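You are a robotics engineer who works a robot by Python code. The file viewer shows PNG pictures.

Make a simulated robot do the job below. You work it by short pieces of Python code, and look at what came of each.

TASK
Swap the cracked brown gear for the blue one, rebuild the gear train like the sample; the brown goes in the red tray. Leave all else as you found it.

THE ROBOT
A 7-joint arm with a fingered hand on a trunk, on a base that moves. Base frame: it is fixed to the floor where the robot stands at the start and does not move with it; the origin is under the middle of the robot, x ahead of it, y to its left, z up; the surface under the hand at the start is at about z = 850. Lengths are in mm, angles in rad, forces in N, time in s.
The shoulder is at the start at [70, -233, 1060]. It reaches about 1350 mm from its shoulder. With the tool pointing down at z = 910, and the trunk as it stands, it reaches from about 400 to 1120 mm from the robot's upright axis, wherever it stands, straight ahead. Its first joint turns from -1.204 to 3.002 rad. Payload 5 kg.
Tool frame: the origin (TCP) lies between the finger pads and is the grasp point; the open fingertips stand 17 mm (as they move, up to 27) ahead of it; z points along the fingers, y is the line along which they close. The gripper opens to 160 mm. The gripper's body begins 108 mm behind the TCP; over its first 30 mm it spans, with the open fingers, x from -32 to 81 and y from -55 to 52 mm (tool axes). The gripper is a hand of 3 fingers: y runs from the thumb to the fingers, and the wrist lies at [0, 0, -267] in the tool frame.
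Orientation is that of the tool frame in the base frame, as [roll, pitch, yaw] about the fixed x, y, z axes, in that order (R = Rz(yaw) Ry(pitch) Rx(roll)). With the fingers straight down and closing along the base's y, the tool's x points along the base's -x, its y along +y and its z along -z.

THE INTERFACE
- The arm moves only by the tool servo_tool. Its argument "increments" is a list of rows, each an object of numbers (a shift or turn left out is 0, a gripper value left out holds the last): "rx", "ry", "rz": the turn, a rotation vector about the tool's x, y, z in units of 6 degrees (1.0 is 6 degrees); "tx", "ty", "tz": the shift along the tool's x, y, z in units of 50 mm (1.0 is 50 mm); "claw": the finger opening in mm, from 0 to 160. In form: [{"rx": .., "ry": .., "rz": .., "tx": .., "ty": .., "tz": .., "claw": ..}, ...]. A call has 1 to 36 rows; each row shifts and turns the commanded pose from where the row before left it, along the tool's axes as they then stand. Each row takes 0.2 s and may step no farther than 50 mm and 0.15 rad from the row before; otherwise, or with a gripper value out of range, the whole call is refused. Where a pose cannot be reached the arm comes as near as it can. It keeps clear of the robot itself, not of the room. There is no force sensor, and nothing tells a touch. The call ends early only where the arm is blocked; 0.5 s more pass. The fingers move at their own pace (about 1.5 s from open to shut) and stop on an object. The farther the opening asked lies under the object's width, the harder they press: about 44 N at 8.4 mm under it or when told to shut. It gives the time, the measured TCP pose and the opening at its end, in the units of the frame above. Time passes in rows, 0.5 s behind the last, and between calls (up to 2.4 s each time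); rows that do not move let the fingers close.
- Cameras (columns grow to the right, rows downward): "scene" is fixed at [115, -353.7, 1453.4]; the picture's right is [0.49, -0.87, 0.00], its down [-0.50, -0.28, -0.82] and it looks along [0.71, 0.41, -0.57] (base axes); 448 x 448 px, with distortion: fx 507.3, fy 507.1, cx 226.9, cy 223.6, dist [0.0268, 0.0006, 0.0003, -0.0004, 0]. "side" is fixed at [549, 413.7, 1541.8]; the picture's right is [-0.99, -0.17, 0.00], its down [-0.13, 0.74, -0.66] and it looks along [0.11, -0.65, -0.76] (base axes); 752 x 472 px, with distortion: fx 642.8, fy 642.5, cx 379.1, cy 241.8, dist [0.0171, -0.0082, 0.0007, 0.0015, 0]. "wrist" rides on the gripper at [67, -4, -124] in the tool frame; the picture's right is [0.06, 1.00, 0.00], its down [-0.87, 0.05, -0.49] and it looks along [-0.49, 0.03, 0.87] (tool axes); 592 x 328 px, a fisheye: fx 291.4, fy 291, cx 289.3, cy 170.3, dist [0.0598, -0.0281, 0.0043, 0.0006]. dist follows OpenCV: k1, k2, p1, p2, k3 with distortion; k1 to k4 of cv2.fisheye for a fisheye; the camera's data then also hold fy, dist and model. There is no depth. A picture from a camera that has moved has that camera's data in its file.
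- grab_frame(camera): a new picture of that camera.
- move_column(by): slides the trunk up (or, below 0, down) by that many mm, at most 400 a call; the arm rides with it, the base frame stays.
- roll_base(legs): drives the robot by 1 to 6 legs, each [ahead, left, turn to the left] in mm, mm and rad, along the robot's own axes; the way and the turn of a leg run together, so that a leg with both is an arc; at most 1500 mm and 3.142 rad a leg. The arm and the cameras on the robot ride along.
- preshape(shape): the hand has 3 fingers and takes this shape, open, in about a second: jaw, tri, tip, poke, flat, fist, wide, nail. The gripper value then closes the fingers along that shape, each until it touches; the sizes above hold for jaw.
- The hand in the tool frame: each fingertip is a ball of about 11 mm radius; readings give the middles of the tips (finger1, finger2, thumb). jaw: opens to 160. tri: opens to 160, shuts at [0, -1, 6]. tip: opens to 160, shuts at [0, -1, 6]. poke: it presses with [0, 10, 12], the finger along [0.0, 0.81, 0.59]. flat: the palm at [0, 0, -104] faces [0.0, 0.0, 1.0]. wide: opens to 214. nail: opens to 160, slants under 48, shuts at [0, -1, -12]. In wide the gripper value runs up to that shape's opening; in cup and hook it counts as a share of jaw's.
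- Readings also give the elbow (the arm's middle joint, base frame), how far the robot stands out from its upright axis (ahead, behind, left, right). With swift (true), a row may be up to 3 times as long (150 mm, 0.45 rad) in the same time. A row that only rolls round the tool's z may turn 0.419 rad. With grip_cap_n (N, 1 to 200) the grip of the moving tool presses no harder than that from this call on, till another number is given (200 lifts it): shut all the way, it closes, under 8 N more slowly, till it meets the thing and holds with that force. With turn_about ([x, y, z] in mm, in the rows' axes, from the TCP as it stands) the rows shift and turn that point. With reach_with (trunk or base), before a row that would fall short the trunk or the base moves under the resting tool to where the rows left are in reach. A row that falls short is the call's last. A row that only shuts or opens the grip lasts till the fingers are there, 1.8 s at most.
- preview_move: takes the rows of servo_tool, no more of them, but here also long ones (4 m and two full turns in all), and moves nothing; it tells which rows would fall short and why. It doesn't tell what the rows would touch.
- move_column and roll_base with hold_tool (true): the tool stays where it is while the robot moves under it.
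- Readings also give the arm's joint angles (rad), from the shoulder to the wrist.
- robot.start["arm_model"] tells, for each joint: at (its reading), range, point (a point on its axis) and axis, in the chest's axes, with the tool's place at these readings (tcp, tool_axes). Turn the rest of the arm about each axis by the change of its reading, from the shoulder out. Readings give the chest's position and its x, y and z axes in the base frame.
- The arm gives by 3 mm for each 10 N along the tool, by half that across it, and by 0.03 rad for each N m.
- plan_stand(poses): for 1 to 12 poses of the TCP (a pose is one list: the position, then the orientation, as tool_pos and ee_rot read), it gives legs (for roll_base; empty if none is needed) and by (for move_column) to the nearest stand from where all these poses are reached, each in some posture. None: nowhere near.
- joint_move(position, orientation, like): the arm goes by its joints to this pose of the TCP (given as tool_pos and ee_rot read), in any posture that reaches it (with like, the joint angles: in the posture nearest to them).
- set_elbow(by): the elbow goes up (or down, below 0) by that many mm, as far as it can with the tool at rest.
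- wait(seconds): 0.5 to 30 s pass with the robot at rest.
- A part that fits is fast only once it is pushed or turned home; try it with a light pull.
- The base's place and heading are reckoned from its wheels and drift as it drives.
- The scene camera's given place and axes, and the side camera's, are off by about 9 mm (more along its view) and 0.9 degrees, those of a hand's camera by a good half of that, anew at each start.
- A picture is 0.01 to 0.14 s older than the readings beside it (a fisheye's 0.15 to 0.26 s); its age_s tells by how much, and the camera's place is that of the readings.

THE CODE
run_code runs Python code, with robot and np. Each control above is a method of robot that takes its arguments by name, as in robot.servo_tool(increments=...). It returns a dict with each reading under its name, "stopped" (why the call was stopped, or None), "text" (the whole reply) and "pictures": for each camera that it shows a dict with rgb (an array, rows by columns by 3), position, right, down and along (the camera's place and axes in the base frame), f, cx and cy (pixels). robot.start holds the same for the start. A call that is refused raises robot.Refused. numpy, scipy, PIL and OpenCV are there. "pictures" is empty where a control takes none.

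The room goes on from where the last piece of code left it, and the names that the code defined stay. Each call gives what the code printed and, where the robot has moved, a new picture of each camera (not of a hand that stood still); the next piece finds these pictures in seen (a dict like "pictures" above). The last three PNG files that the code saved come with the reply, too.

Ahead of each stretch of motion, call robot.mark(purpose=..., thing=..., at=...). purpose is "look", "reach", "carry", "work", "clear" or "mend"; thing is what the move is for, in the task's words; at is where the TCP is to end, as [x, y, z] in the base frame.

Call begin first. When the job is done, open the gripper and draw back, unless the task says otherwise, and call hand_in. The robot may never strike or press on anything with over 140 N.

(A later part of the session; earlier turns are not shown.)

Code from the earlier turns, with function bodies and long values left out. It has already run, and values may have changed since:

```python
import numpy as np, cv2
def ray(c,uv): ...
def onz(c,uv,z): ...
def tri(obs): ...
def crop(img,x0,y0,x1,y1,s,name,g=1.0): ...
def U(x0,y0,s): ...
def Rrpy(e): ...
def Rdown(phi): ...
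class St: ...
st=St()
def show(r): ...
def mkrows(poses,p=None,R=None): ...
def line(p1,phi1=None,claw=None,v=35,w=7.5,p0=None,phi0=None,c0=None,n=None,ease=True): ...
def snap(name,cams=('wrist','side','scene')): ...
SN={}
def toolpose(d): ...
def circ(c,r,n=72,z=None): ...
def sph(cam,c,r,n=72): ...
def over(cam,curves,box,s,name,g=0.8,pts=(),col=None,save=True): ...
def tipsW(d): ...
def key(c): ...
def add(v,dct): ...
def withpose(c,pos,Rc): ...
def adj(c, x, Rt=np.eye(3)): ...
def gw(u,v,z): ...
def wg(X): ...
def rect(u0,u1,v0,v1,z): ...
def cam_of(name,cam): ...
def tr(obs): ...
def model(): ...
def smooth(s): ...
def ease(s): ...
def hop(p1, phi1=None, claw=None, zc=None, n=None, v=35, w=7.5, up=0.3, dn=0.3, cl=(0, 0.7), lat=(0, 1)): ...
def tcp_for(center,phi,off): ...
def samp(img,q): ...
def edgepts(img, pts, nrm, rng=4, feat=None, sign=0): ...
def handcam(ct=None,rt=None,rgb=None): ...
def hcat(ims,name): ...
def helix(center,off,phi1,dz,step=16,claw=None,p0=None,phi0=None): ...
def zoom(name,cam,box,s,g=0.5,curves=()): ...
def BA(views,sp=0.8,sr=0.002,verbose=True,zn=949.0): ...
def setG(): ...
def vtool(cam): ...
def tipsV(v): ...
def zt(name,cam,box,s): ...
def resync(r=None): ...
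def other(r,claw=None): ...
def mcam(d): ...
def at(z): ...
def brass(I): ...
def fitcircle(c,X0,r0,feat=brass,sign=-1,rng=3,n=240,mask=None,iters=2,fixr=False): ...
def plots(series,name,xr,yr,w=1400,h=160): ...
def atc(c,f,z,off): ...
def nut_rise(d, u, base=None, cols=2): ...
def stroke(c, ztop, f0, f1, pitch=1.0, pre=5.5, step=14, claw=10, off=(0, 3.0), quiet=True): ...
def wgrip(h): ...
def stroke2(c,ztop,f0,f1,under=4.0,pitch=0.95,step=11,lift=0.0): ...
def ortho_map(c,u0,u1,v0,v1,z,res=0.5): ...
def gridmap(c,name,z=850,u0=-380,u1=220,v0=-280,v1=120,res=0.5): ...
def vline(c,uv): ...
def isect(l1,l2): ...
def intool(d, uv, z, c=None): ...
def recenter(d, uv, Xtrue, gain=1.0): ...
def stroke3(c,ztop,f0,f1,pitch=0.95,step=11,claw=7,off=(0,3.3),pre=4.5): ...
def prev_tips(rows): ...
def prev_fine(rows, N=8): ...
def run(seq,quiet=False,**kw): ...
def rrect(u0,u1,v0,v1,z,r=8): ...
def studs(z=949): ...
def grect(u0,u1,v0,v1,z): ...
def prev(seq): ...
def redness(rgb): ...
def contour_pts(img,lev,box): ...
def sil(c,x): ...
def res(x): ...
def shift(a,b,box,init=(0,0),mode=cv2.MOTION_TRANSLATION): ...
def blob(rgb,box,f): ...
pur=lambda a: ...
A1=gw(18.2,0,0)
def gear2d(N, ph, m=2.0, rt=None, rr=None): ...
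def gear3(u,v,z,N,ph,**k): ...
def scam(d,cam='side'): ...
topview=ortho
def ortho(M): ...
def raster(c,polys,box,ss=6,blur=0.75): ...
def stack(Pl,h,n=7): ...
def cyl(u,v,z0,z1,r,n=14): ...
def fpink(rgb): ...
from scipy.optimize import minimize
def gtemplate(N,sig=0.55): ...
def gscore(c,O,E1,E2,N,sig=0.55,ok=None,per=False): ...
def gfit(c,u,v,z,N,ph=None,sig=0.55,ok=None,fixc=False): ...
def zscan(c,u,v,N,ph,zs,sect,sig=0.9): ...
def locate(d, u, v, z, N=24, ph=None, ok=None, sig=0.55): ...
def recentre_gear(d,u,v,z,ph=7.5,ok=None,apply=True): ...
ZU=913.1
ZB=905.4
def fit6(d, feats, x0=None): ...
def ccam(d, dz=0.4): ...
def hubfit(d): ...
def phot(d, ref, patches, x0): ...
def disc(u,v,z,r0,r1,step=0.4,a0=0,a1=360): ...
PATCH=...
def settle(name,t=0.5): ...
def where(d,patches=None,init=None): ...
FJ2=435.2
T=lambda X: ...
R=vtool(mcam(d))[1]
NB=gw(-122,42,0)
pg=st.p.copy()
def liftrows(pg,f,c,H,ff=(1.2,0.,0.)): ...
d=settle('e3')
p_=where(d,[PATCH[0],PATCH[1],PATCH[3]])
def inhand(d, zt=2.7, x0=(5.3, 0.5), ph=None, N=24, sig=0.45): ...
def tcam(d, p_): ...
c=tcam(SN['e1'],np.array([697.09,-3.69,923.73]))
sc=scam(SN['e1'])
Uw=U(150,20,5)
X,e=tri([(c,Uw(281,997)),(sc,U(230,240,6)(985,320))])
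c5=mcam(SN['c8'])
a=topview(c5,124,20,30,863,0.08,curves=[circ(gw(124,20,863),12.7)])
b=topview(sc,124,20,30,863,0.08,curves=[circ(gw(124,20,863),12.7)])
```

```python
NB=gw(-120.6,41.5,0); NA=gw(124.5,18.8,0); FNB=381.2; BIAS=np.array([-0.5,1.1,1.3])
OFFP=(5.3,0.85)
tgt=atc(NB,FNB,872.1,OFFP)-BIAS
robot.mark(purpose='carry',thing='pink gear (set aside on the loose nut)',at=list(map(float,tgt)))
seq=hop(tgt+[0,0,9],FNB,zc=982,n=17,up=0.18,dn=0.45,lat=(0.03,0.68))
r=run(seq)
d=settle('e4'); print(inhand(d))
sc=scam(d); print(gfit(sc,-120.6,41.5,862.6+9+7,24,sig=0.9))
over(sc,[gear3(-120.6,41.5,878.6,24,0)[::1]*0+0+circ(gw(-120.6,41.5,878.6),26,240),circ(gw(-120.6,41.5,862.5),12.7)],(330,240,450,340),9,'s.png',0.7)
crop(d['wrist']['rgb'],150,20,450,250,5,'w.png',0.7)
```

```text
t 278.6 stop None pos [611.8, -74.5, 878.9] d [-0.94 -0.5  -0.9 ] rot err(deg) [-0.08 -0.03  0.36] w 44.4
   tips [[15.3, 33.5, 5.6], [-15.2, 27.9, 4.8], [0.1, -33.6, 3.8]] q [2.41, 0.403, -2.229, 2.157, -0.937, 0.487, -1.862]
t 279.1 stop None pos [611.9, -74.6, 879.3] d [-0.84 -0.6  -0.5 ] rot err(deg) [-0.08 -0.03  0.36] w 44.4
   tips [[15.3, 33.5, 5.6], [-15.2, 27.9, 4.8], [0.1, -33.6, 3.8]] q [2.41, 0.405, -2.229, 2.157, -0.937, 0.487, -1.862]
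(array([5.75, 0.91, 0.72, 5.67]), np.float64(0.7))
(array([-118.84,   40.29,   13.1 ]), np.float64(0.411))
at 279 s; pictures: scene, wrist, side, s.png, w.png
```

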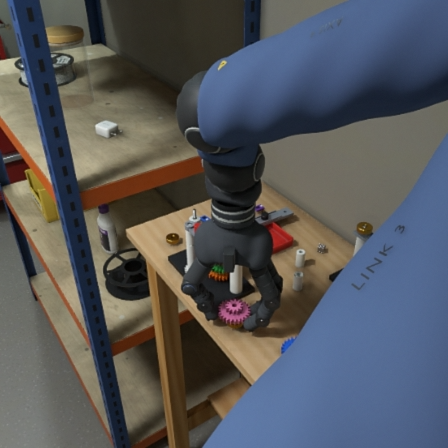

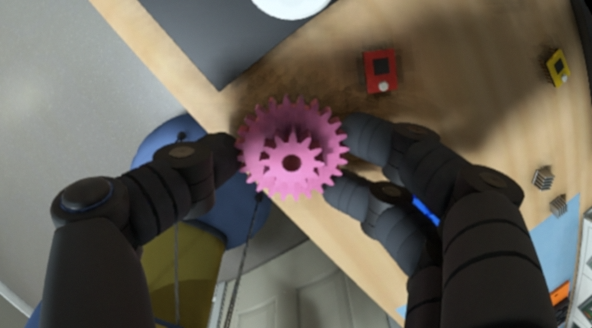

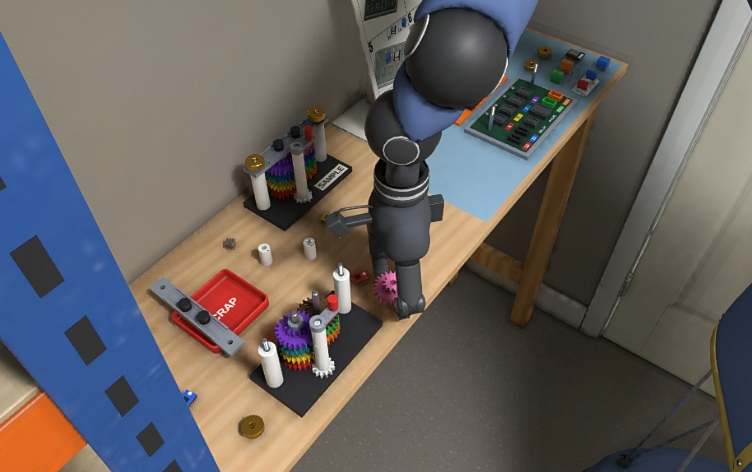

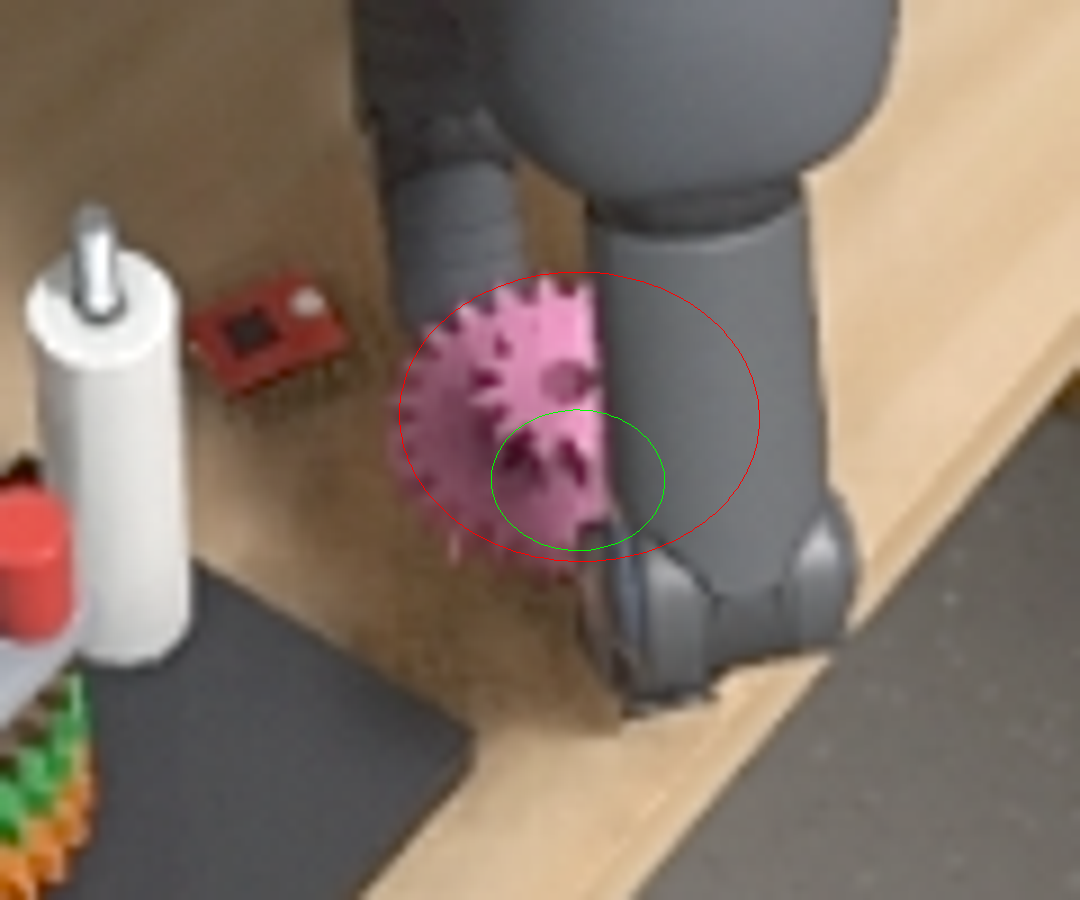

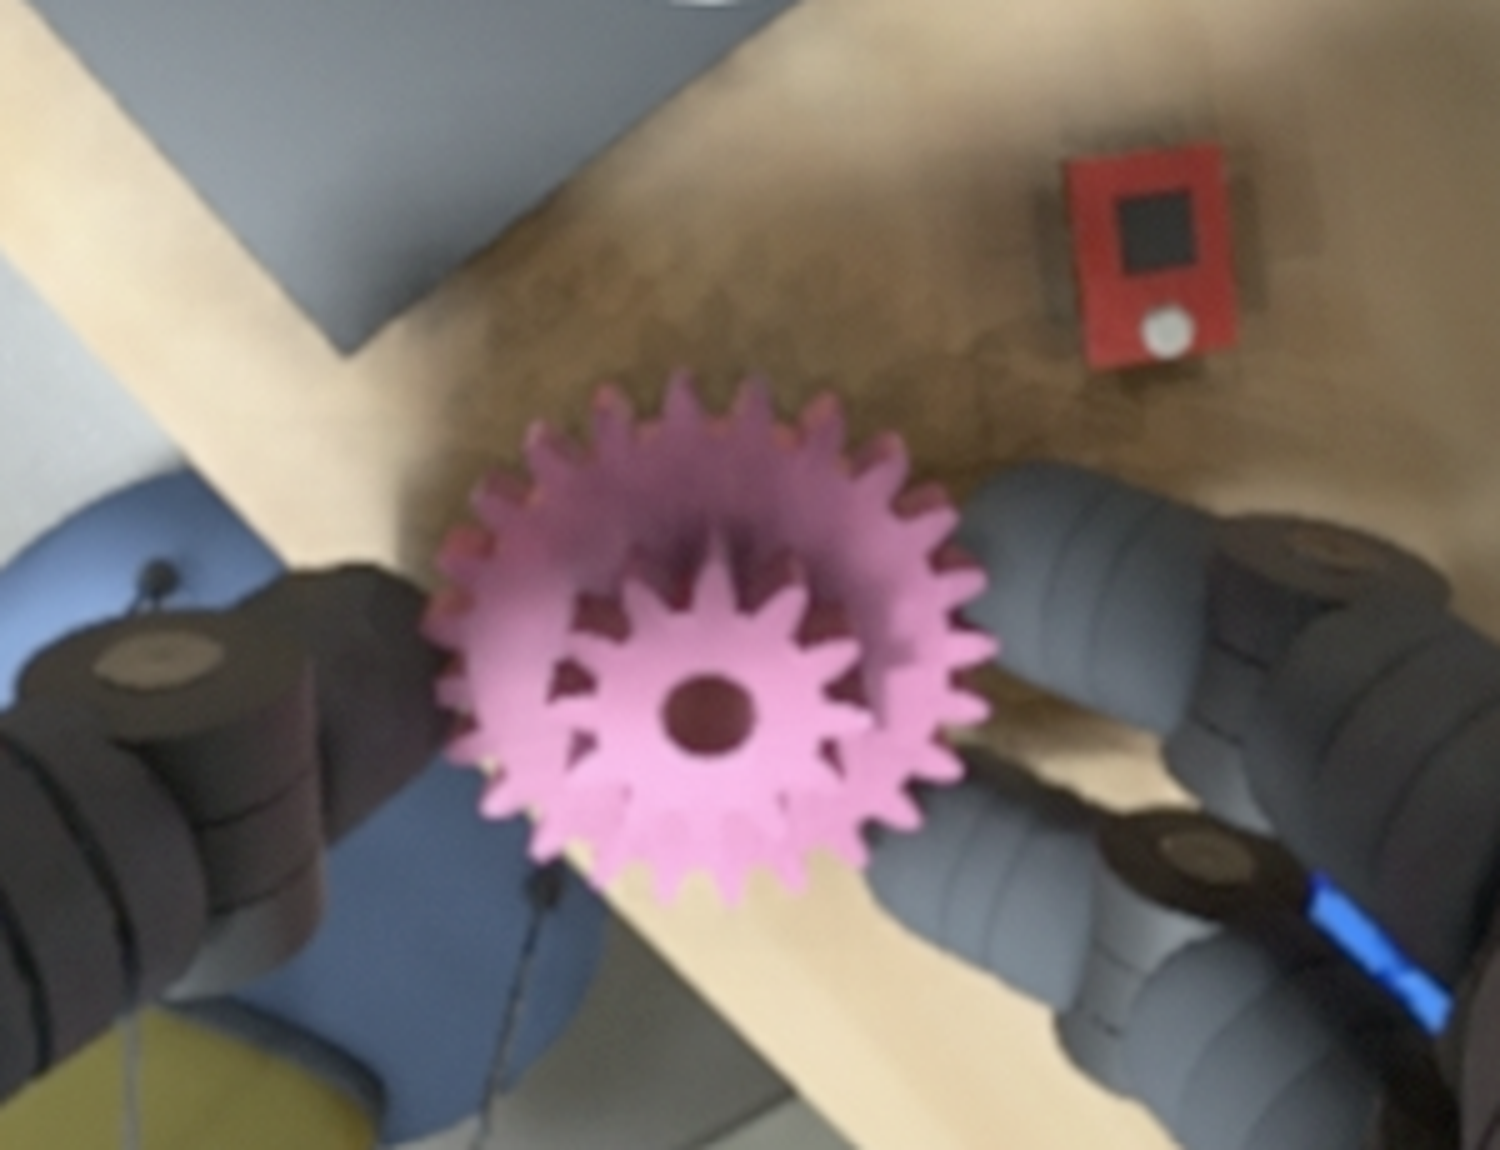

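```python
d=SN['e4']; c=mcam(d); Uw=U(150,20,5)
Xc=onz(c,Uw(345,357),855.5); p,R=vtool(c); pv=p+gw(-79.7,52.5,855.5)-Xc; print(wg(Xc),'gear by wrist',wg(pv+R@[5.3,0.85,2.3]),'z read',p[2])
cc=scam(d,'scene'); print(gfit(cc,-120.6,41.5,878,24,sig=0.9),gfit(scam(d),-120.6,41.5,878,24,sig=0.9))
corr=gw(-1.5,1.0,0)-gw(0,0,0)
tgt=st.p+corr+[0,0,-9]
r=run(line(tgt,n=4))
d=settle('e5'); print(inhand(d,ph=5.5))
for n in ('e4','e5'):
    print([tuple(np.round(wg(onz(mcam(SN[n]),blob(SN[n]['wrist']['rgb'],(360,40,410,105),lambda a:np.clip((a[...,0]-a[...,1]-45)/30,0,1)),857)),2))],gfit(scam(SN[n],'scene'),-120.6,41.5,878 if n=='e4' else 869.5,24,sig=0.9),gfit(scam(SN[n]),-120.6,41.5,878 if n=='e4' else 869.5,24,sig=0.9))
crop(d['scene']['rgb'],180,265,290,345,9,'c.png',0.7)
```

```text
[-79.96  54.94 855.5 ] gear by wrist [-120.1    38.85  877.6 ] z read 879.8859451299849
(array([-119.97,   40.48,   12.36]), np.float64(0.655)) (array([-119.19,   40.03,   13.09]), np.float64(0.411))
t 280.4 stop None pos [610.8, -76.6, 871.4] d [-0.34 -1.7   0.6 ] rot err(deg) [-0.06 -0.09  0.36] w 44.0
   tips [[15.3, 33.5, 5.6], [-15.2, 27.9, 4.8], [-0.1, -33.9, 5.3]] q [2.4, 0.407, -2.232, 2.164, -0.934, 0.469, -1.861]
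t 280.9 stop None pos [610.8, -76.6, 871.4] d [-0.34 -1.7   0.6 ] rot err(deg) [-0.06 -0.09  0.36] w 44.1
   tips [[15.3, 33.5, 5.6], [-15.2, 27.9, 4.8], [-0.1, -33.9, 5.3]] q [2.4, 0.407, -2.232, 2.164, -0.934, 0.469, -1.861]
(array([6.32, 0.88, 0.61, 5.89]), np.float64(0.71))
[(np.float64(-119.97), np.float64(-13.55), np.float64(857.0))] (array([-119.97,   40.48,   12.36]), np.float64(0.655)) (array([-119.19,   40.03,   13.09]), np.float64(0.411))
[(np.float64(-117.86), np.float64(-13.31), np.float64(857.0))] (array([-122.24,   41.13,   13.31]), np.float64(0.679)) (array([-121.14,   40.71,   -1.71]), np.float64(0.477))
at 281 s; pictures: scene, wrist, side, c.png
```

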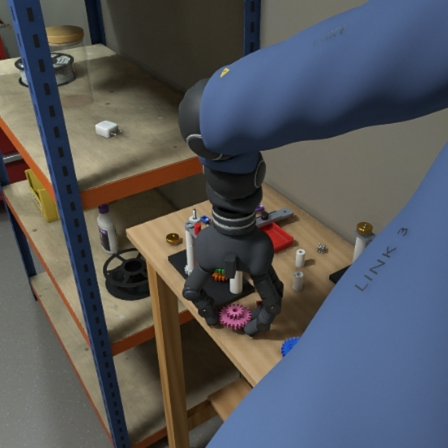

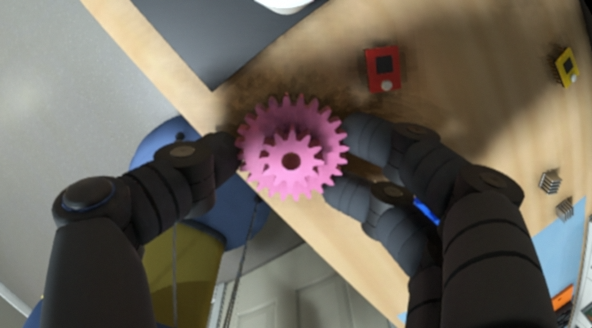

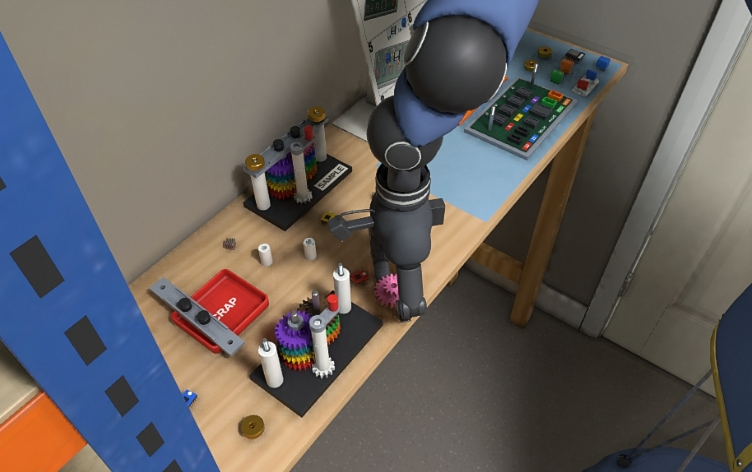

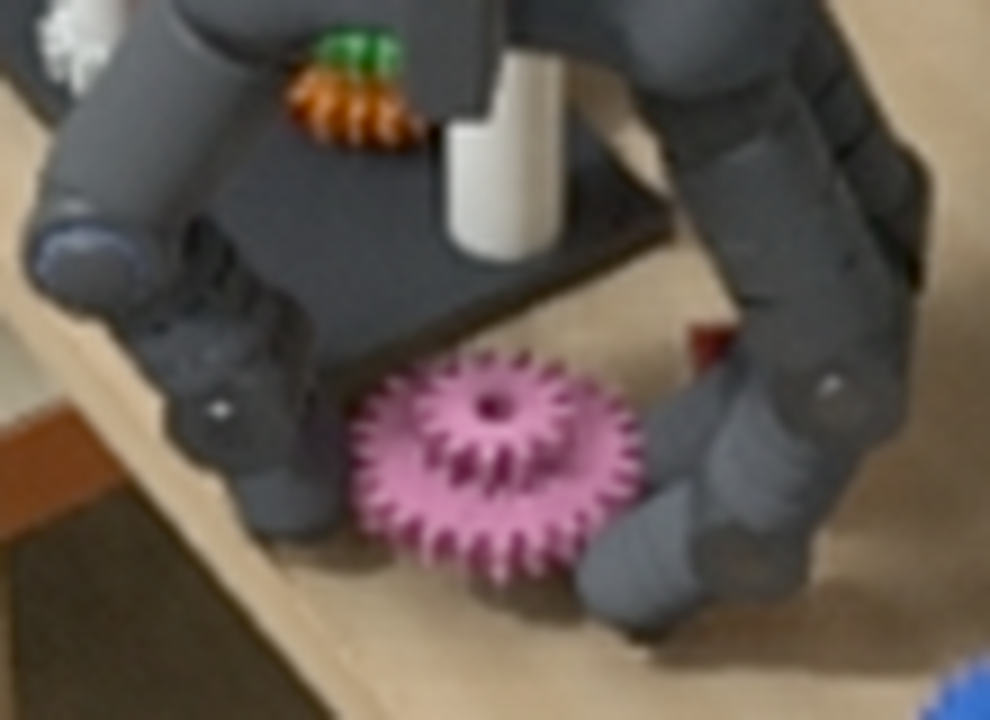

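```python
pPink=st.p.copy()
robot.mark(purpose='clear',thing='pink gear',at=list(map(float,pPink+[0,0,25])))
r=run([(pPink,FNB,58)],grip_cap_n=200)
r=run([(pPink+[0,0,6],FNB,58),(pPink+[0,0,25],FNB,58)],quiet=True)
FJ1=400.7; OFFJ1=(-8.5,0.3)
pU=atc(A1,FJ1,ZU-1.8+5.5,OFFJ1)-BIAS
robot.mark(purpose='reach',thing='purple gear (overlaps the brown one)',at=list(map(float,pU)))
r=run(hop(np.r_[pU[:2],984],FJ1,57,zc=1003,n=13,up=0.42,dn=0.2,lat=(0.2,0.92)))
d=settle('f0'); p_=where(d,PATCH[:3]); R=vtool(mcam(d))[1]; print('axle1 in tool',(gw(18.2,0,p_[2])-p_)@Rdown(FJ1),'hub',(gw(18.4,36.45,p_[2])-p_)@Rdown(FJ1))
print(gfit(scam(d),-121,41,869.5,24,sig=0.9))
crop(d['side']['rgb'],230,220,440,400,5,'s.png',0.7)
crop(d['wrist']['rgb'],150,20,450,250,5,'w.png',0.7)
```

```text
t 282.0 stop None pos [610.8, -76.6, 871.4] d [-0.34 -1.7   0.6 ] rot err(deg) [-0.06 -0.09  0.36] w 56.6
   tips [[14.8, 39.2, 7.3], [-14.4, 37.7, 6.0], [-0.2, -40.9, 5.3]] q [2.4, 0.407, -2.232, 2.164, -0.934, 0.469, -1.861]
t 285.9 stop None pos [722.2, 37.6, 983.3] d [-1.64 -0.5  -0.7 ] rot err(deg) [ 0.16 -0.32  0.13] w 56.7
   tips [[14.8, 39.2, 7.3], [-14.8, 39.6, 6.6], [-0.2, -40.9, 5.3]] q [2.452, 0.171, -2.227, 1.765, -0.942, 0.754, -2.304]
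t 286.4 stop None pos [722.2, 37.6, 983.2] d [-1.64 -0.5  -0.8 ] rot err(deg) [ 0.16 -0.32  0.08] w 56.7
   tips [[14.8, 39.2, 7.3], [-14.8, 39.6, 6.6], [-0.2, -40.9, 5.3]] q [2.452, 0.171, -2.225, 1.765, -0.942, 0.754, -2.304]
hand at [723.51  38.4  985.39] off cmd by [-0.33  0.31  1.39]
axle1 in tool [-8.13 -0.42  0.  ] hub [-21.9  -34.17   0.  ]
(array([-120.64,   41.51,   12.14]), np.float64(0.679))
at 286 s; pictures: scene, wrist, side, s.png, w.png
```

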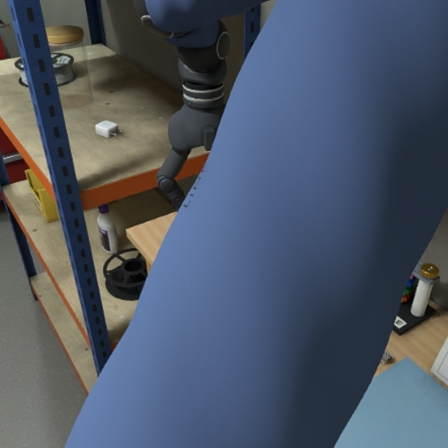

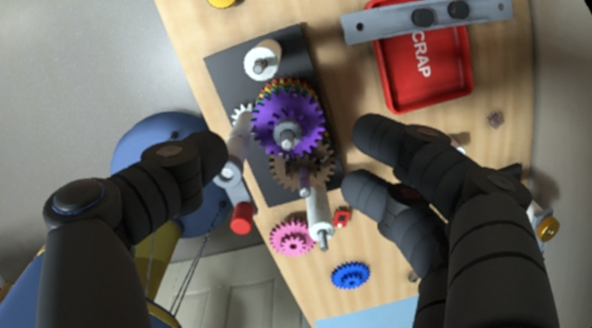

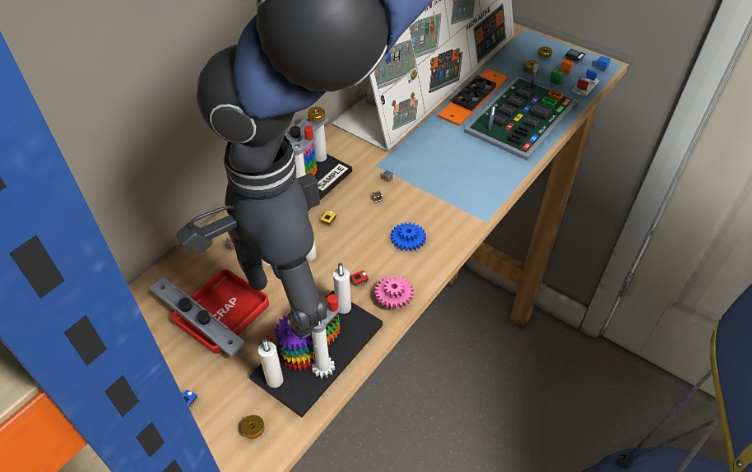

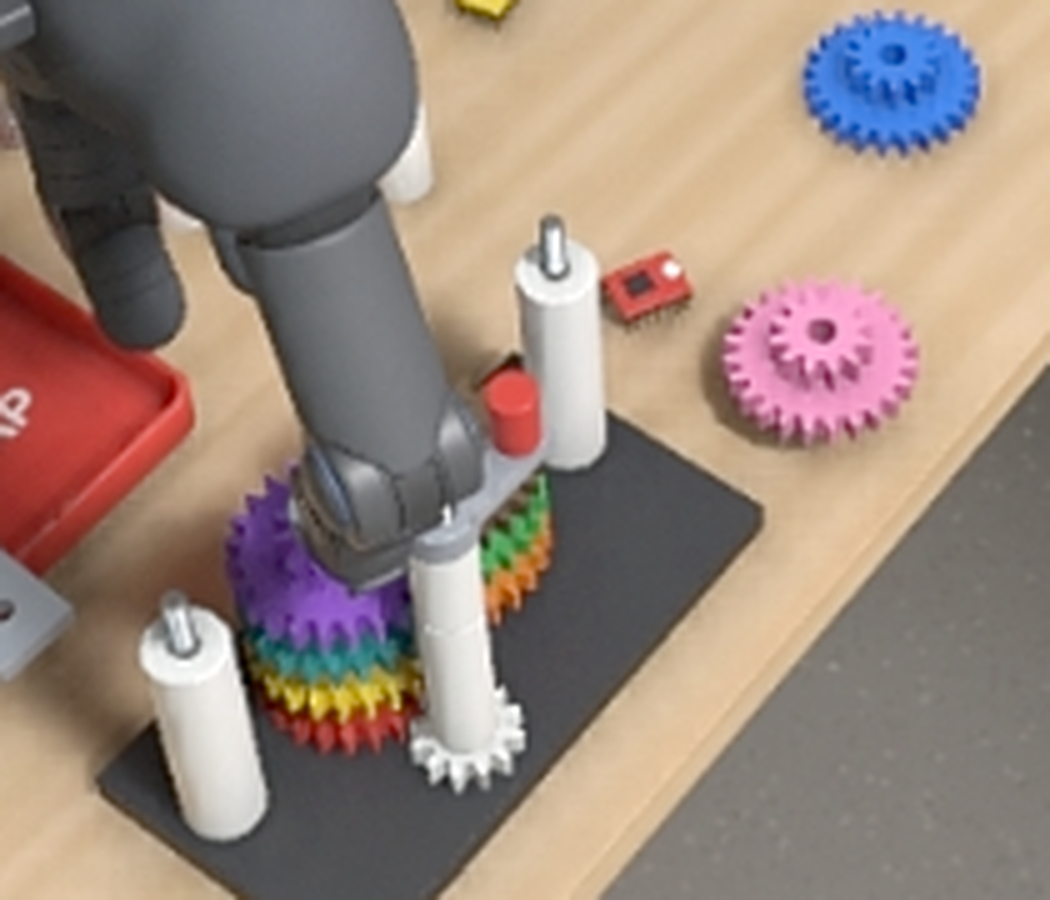

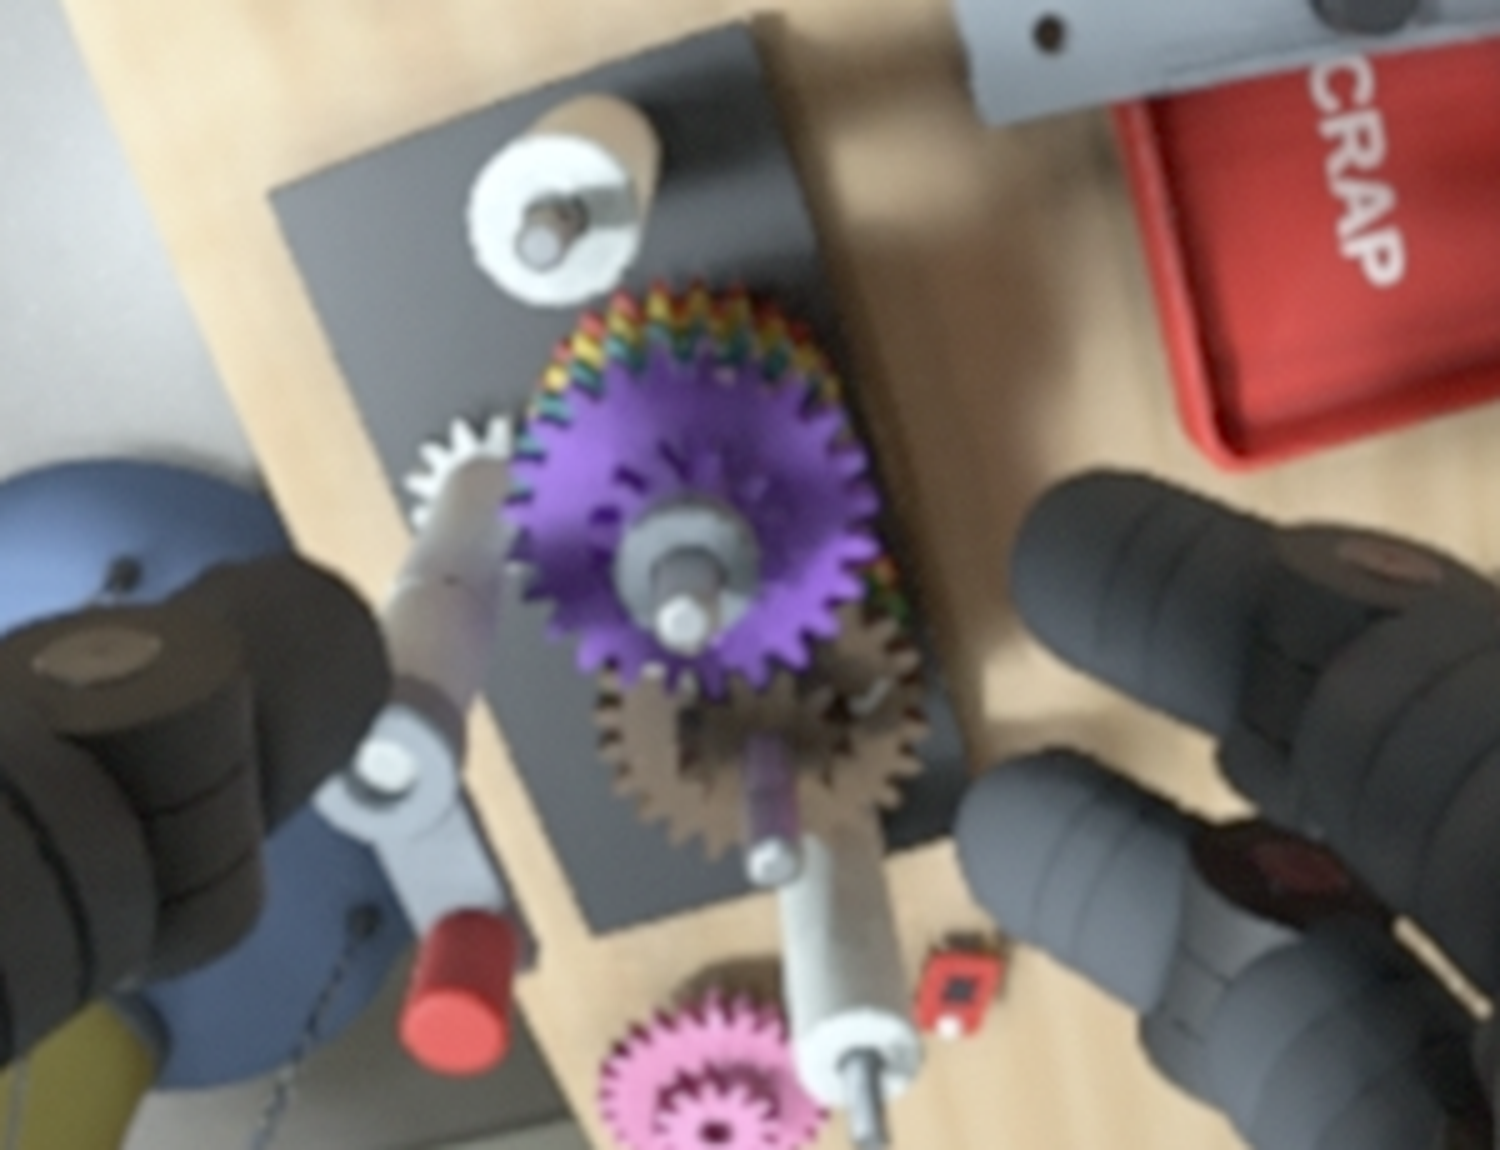

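```python
d=SN['f0']; x,s_,T_,c=locate(d,18.2,0,ZU); print(x,s_,T_)
p,R=vtool(c); pv=p+gw(18.2,0,0)-gw(x[0],x[1],0); print('hand by purple',pv,pv-st.p)
c=tcam(d,pv); Uw=U(150,20,5)
print('studA',wg(onz(c,Uw(541,247),949)),'hub',wg(onz(c,Uw(385,775),959)),'tip1',wg(onz(c,Uw(682,626),943)),'tip2',wg(onz(c,Uw(771,866),943)))
print('brown',gfit(c,-18.2,0,ZB,24,7.5))
ex=Rdown(FJ1)[:,0]; ey=Rdown(FJ1)[:,1]
e=(pv-st.p)*[1,1,0]; print('e in tool',e@ex,e@ey)
```

```text
[19.09  0.21  5.26] 0.516 [-8.07 -0.13 71.77]
hand by purple [722.85  38.4  984.92] [-0.99  0.31  0.92]
studA [ 65.63  -0.07 949.  ] hub [ 17.57  36.66 959.  ] tip1 [ 17.37   0.95 943.  ] tip2 [-18.74   1.   943.  ]
brown (array([-18.08,   0.21,   8.54]), np.float64(0.476))
e in tool -0.5495258713965723 -0.8755984936106398
at 286 s; pictures: none, as the robot has not moved
```

```python
p1=np.r_[pU[:2],972]+1.3*ex; p2=np.r_[pU[:2],928]+1.3*ex
r=run([(p1,FJ1,57)]+line(p2,FJ1,57,p0=p1,n=4,ease=False)+[(np.r_[pU[:2],920]+0.4*ex,FJ1,57),(pU,FJ1,57)])
d=settle('f1'); x,s_,T_,c=locate(d,18.2,0,ZU,24,5.3); print(x,s_,T_,inhand(d,4,(-8.5,0.3)))
crop(d['side']['rgb'],230,240,400,400,6,'s.png',0.7)
crop(d['wrist']['rgb'],150,70,450,300,5,'w.png',0.7)
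```

```text
t 288.0 stop None pos [722.2, 35.3, 916.2] d [-1.64 -2.8   0.7 ] rot err(deg) [ 0.12 -0.28  0.02] w 56.7
   tips [[14.8, 39.2, 7.3], [-14.8, 39.6, 6.6], [-0.2, -40.9, 5.3]] q [2.37, 0.176, -2.234, 1.808, -0.911, 0.646, -2.265]
t 288.5 stop None pos [722.4, 35.4, 916.5] d [-1.44 -2.7   1.  ] rot err(deg) [ 0.07 -0.39  0.13] w 56.7
   tips [[14.8, 39.2, 7.3], [-14.8, 39.6, 6.6], [-0.2, -40.9, 5.3]] q [2.37, 0.176, -2.234, 1.808, -0.909, 0.646, -2.265]
[19.88 -0.15  4.83] 0.496 [-6.47 -0.79  2.57] (array([-5.04, -0.94,  0.21,  2.61]), np.float64(0.503))
at 289 s; pictures: scene, wrist, side, s.png, w.png
```

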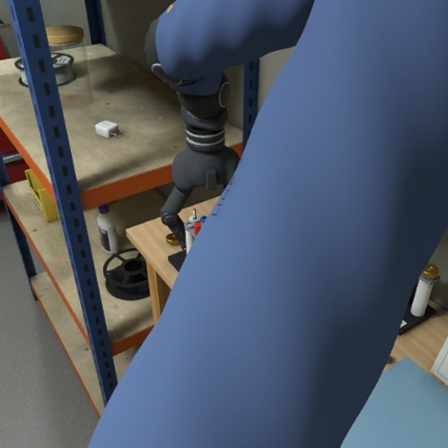

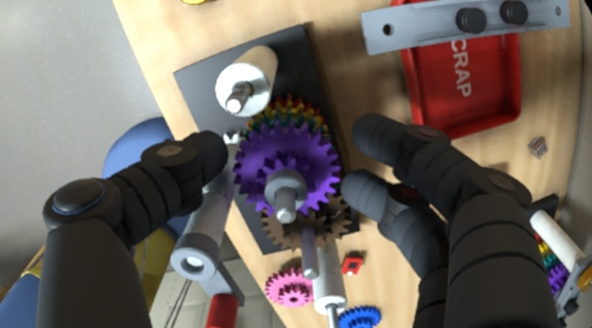

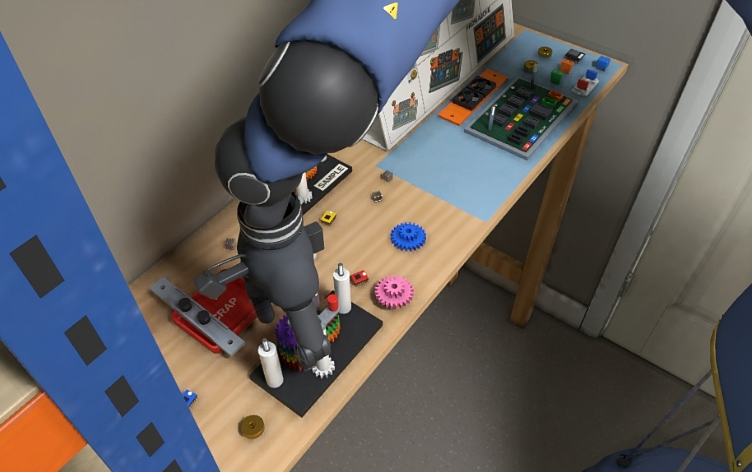

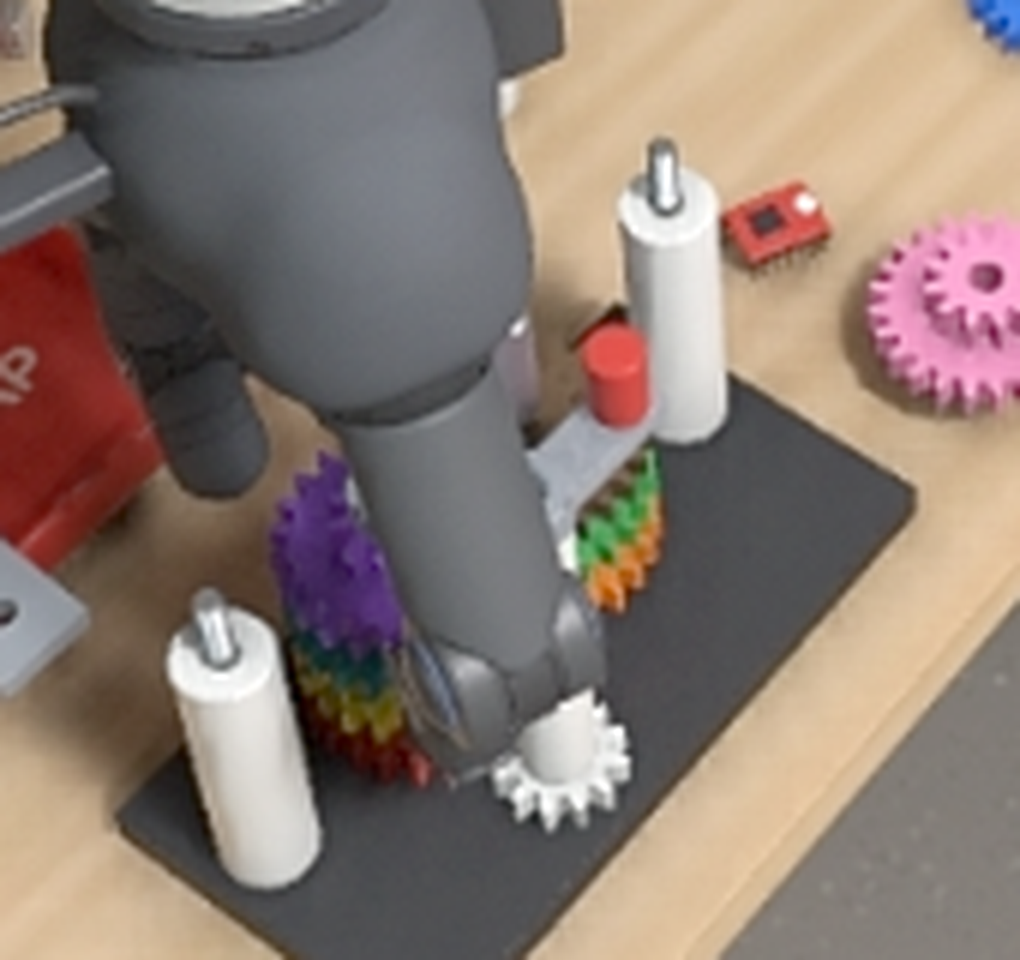

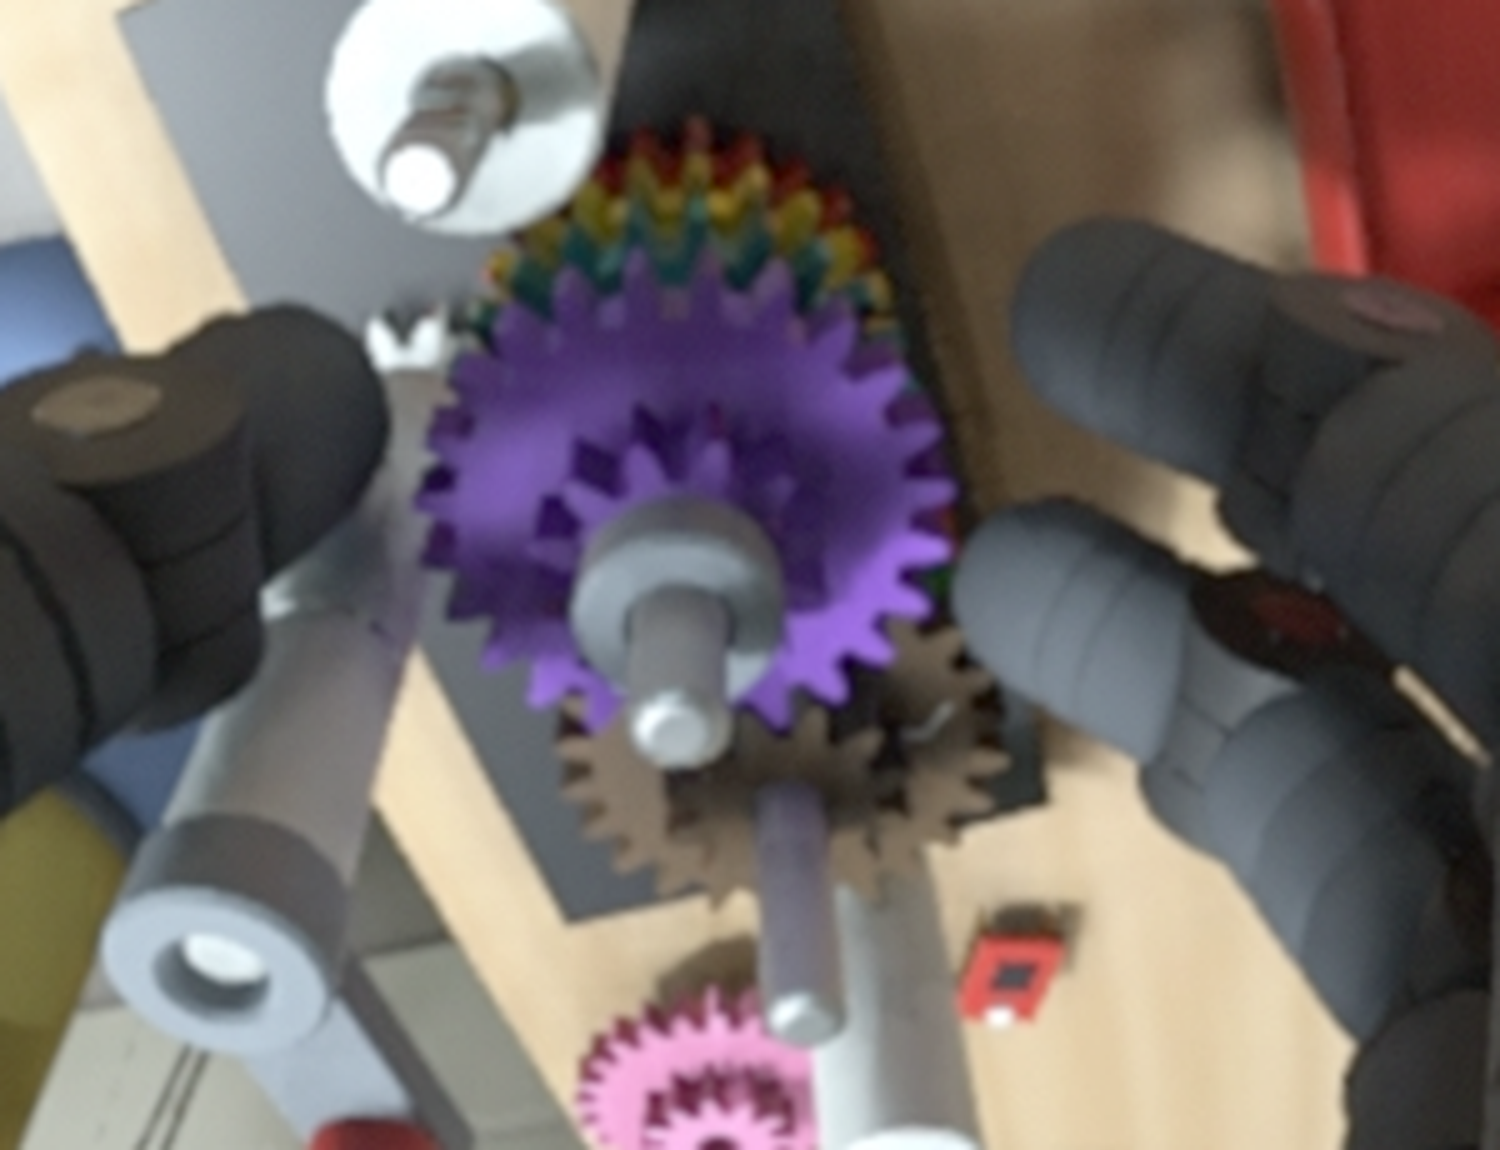

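```python
pg=st.p+1.3*ex-1.0*ey
r=run([(pg,FJ1,55),(pg,FJ1,42)],grip_cap_n=12)
d=settle('f2',0.8); x,s_,T_,c=locate(d,18.2,0,ZU,24,5.3); print(x,s_,T_,inhand(d,3.5,(-8.5,0.3)))
crop(d['side']['rgb'],230,240,400,400,6,'s.png',0.7)
crop(d['wrist']['rgb'],150,70,450,300,5,'w.png',0.7)
```

```text
t 290.0 stop None pos [722.2, 40.7, 919.1] d [-1.94  1.    3.6 ] rot err(deg) [ 0.07 -0.39  0.13] w 40.1
   tips [[15.2, 23.4, 4.6], [-14.4, 33.0, 6.3], [-1.0, -29.5, 3.5]] q [2.372, 0.171, -2.231, 1.799, -0.911, 0.651, -2.267]
t 290.8 stop None pos [723.5, 38.3, 917.1] d [-0.64 -1.4   1.6 ] rot err(deg) [ 0.12 -0.28  0.02] w 44.1
   tips [[14.8, 29.5, 5.4], [-14.4, 33.0, 6.3], [0.1, -34.1, 3.8]] q [2.37, 0.171, -2.232, 1.801, -0.911, 0.649, -2.267]
[14.89  1.69  4.63] 0.342 [-13.17   0.33   5.3 ] (array([-9.26,  0.09,  4.18,  9.71]), np.float64(0.444))
at 291 s; pictures: scene, wrist, side, s.png, w.png
```

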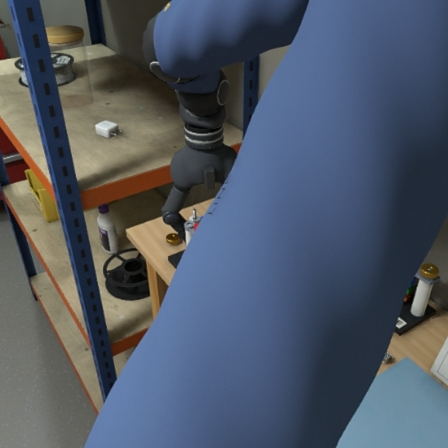

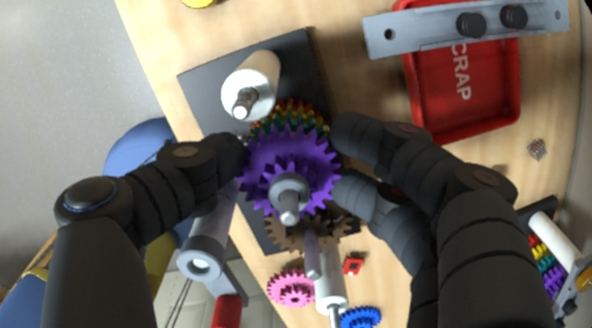

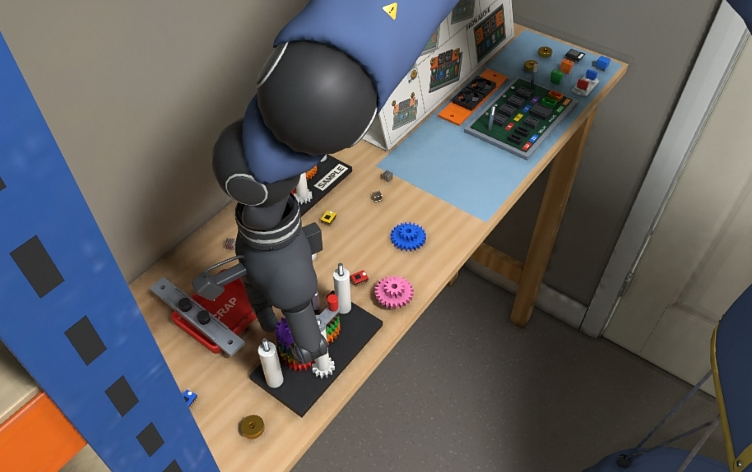

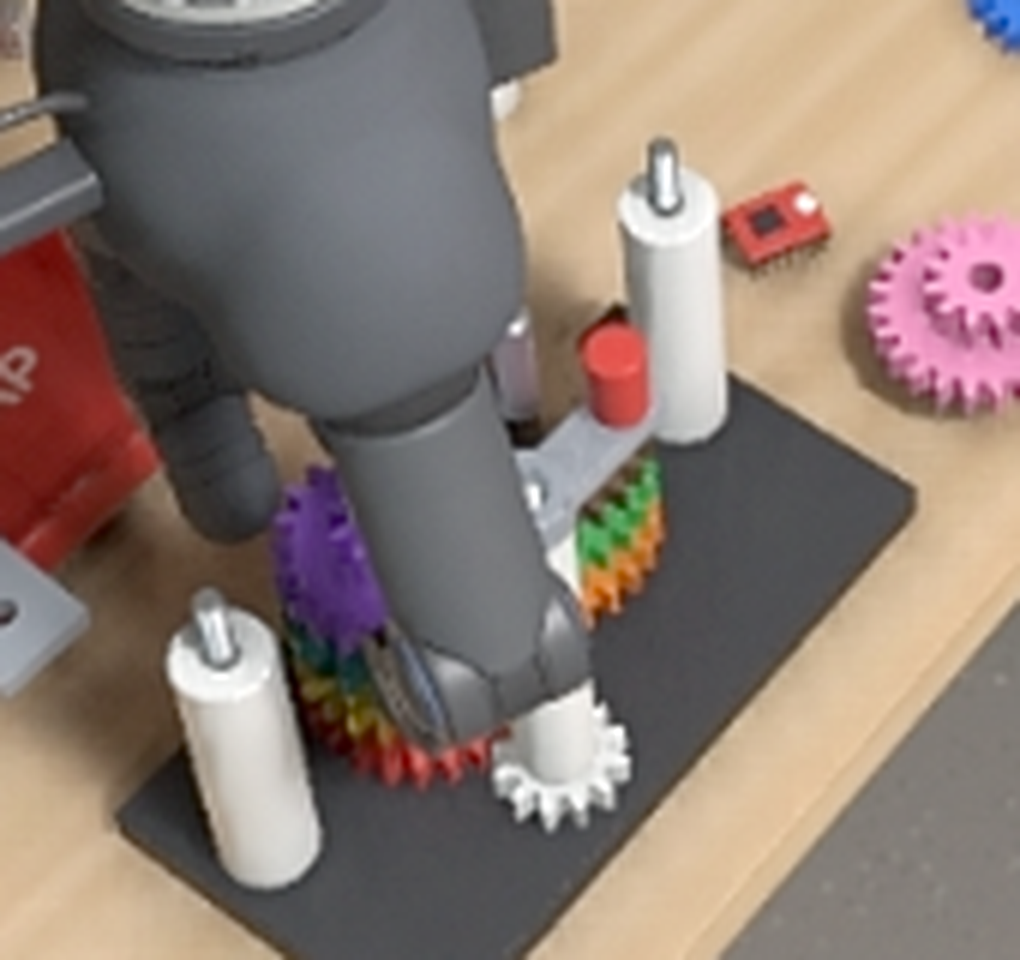

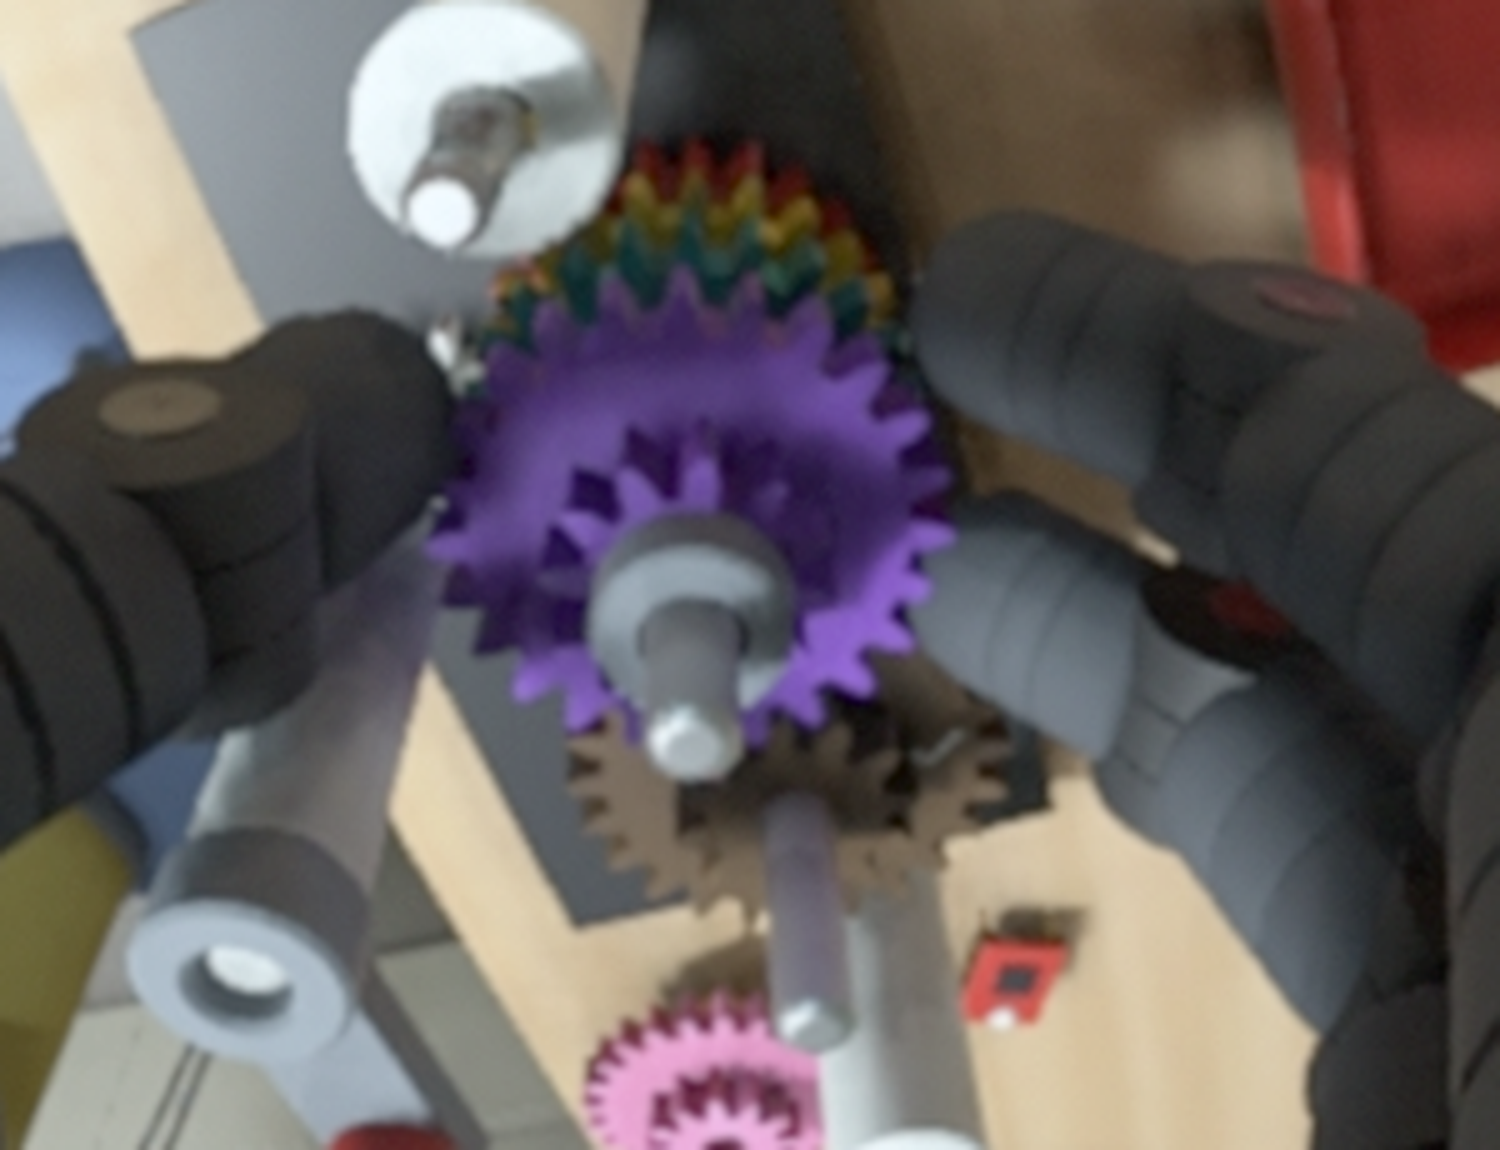

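```python
pg=st.p-1.2*ey-0.6*ex
r=run([(pg,FJ1,36)],grip_cap_n=18)
d=settle('f3',1.2); print(inhand(d,3.5,(-8.5,1.3)))
crop(d['side']['rgb'],230,240,400,400,6,'s.png',0.7)
crop(d['wrist']['rgb'],150,70,450,300,5,'w.png',0.7)
```

```text
t 294.4 stop None pos [722.2, 40.4, 917.7] d [-0.74  0.2   2.2 ] rot err(deg) [ 0.11 -0.44  0.3 ] w 37.1
   tips [[15.1, 19.7, 4.0], [-15.4, 31.7, 6.2], [-0.2, -26.7, 2.8]] q [2.37, 0.169, -2.231, 1.801, -0.911, 0.649, -2.265]
t 295.7 stop None pos [723.4, 38.8, 922.5] d [ 0.46 -1.4   7.  ] rot err(deg) [ 0.83 -0.04  0.02] w 35.4
   tips [[14.9, 25.3, 5.7], [-14.7, 31.4, 6.5], [0.2, -22.5, 2.1]] q [2.372, 0.178, -2.229, 1.796, -0.909, 0.66, -2.269]
(array([-10.  ,   0.39,   7.68,  -0.85]), np.float64(0.376))
at 296 s; pictures: scene, wrist, side, s.png, w.png
```

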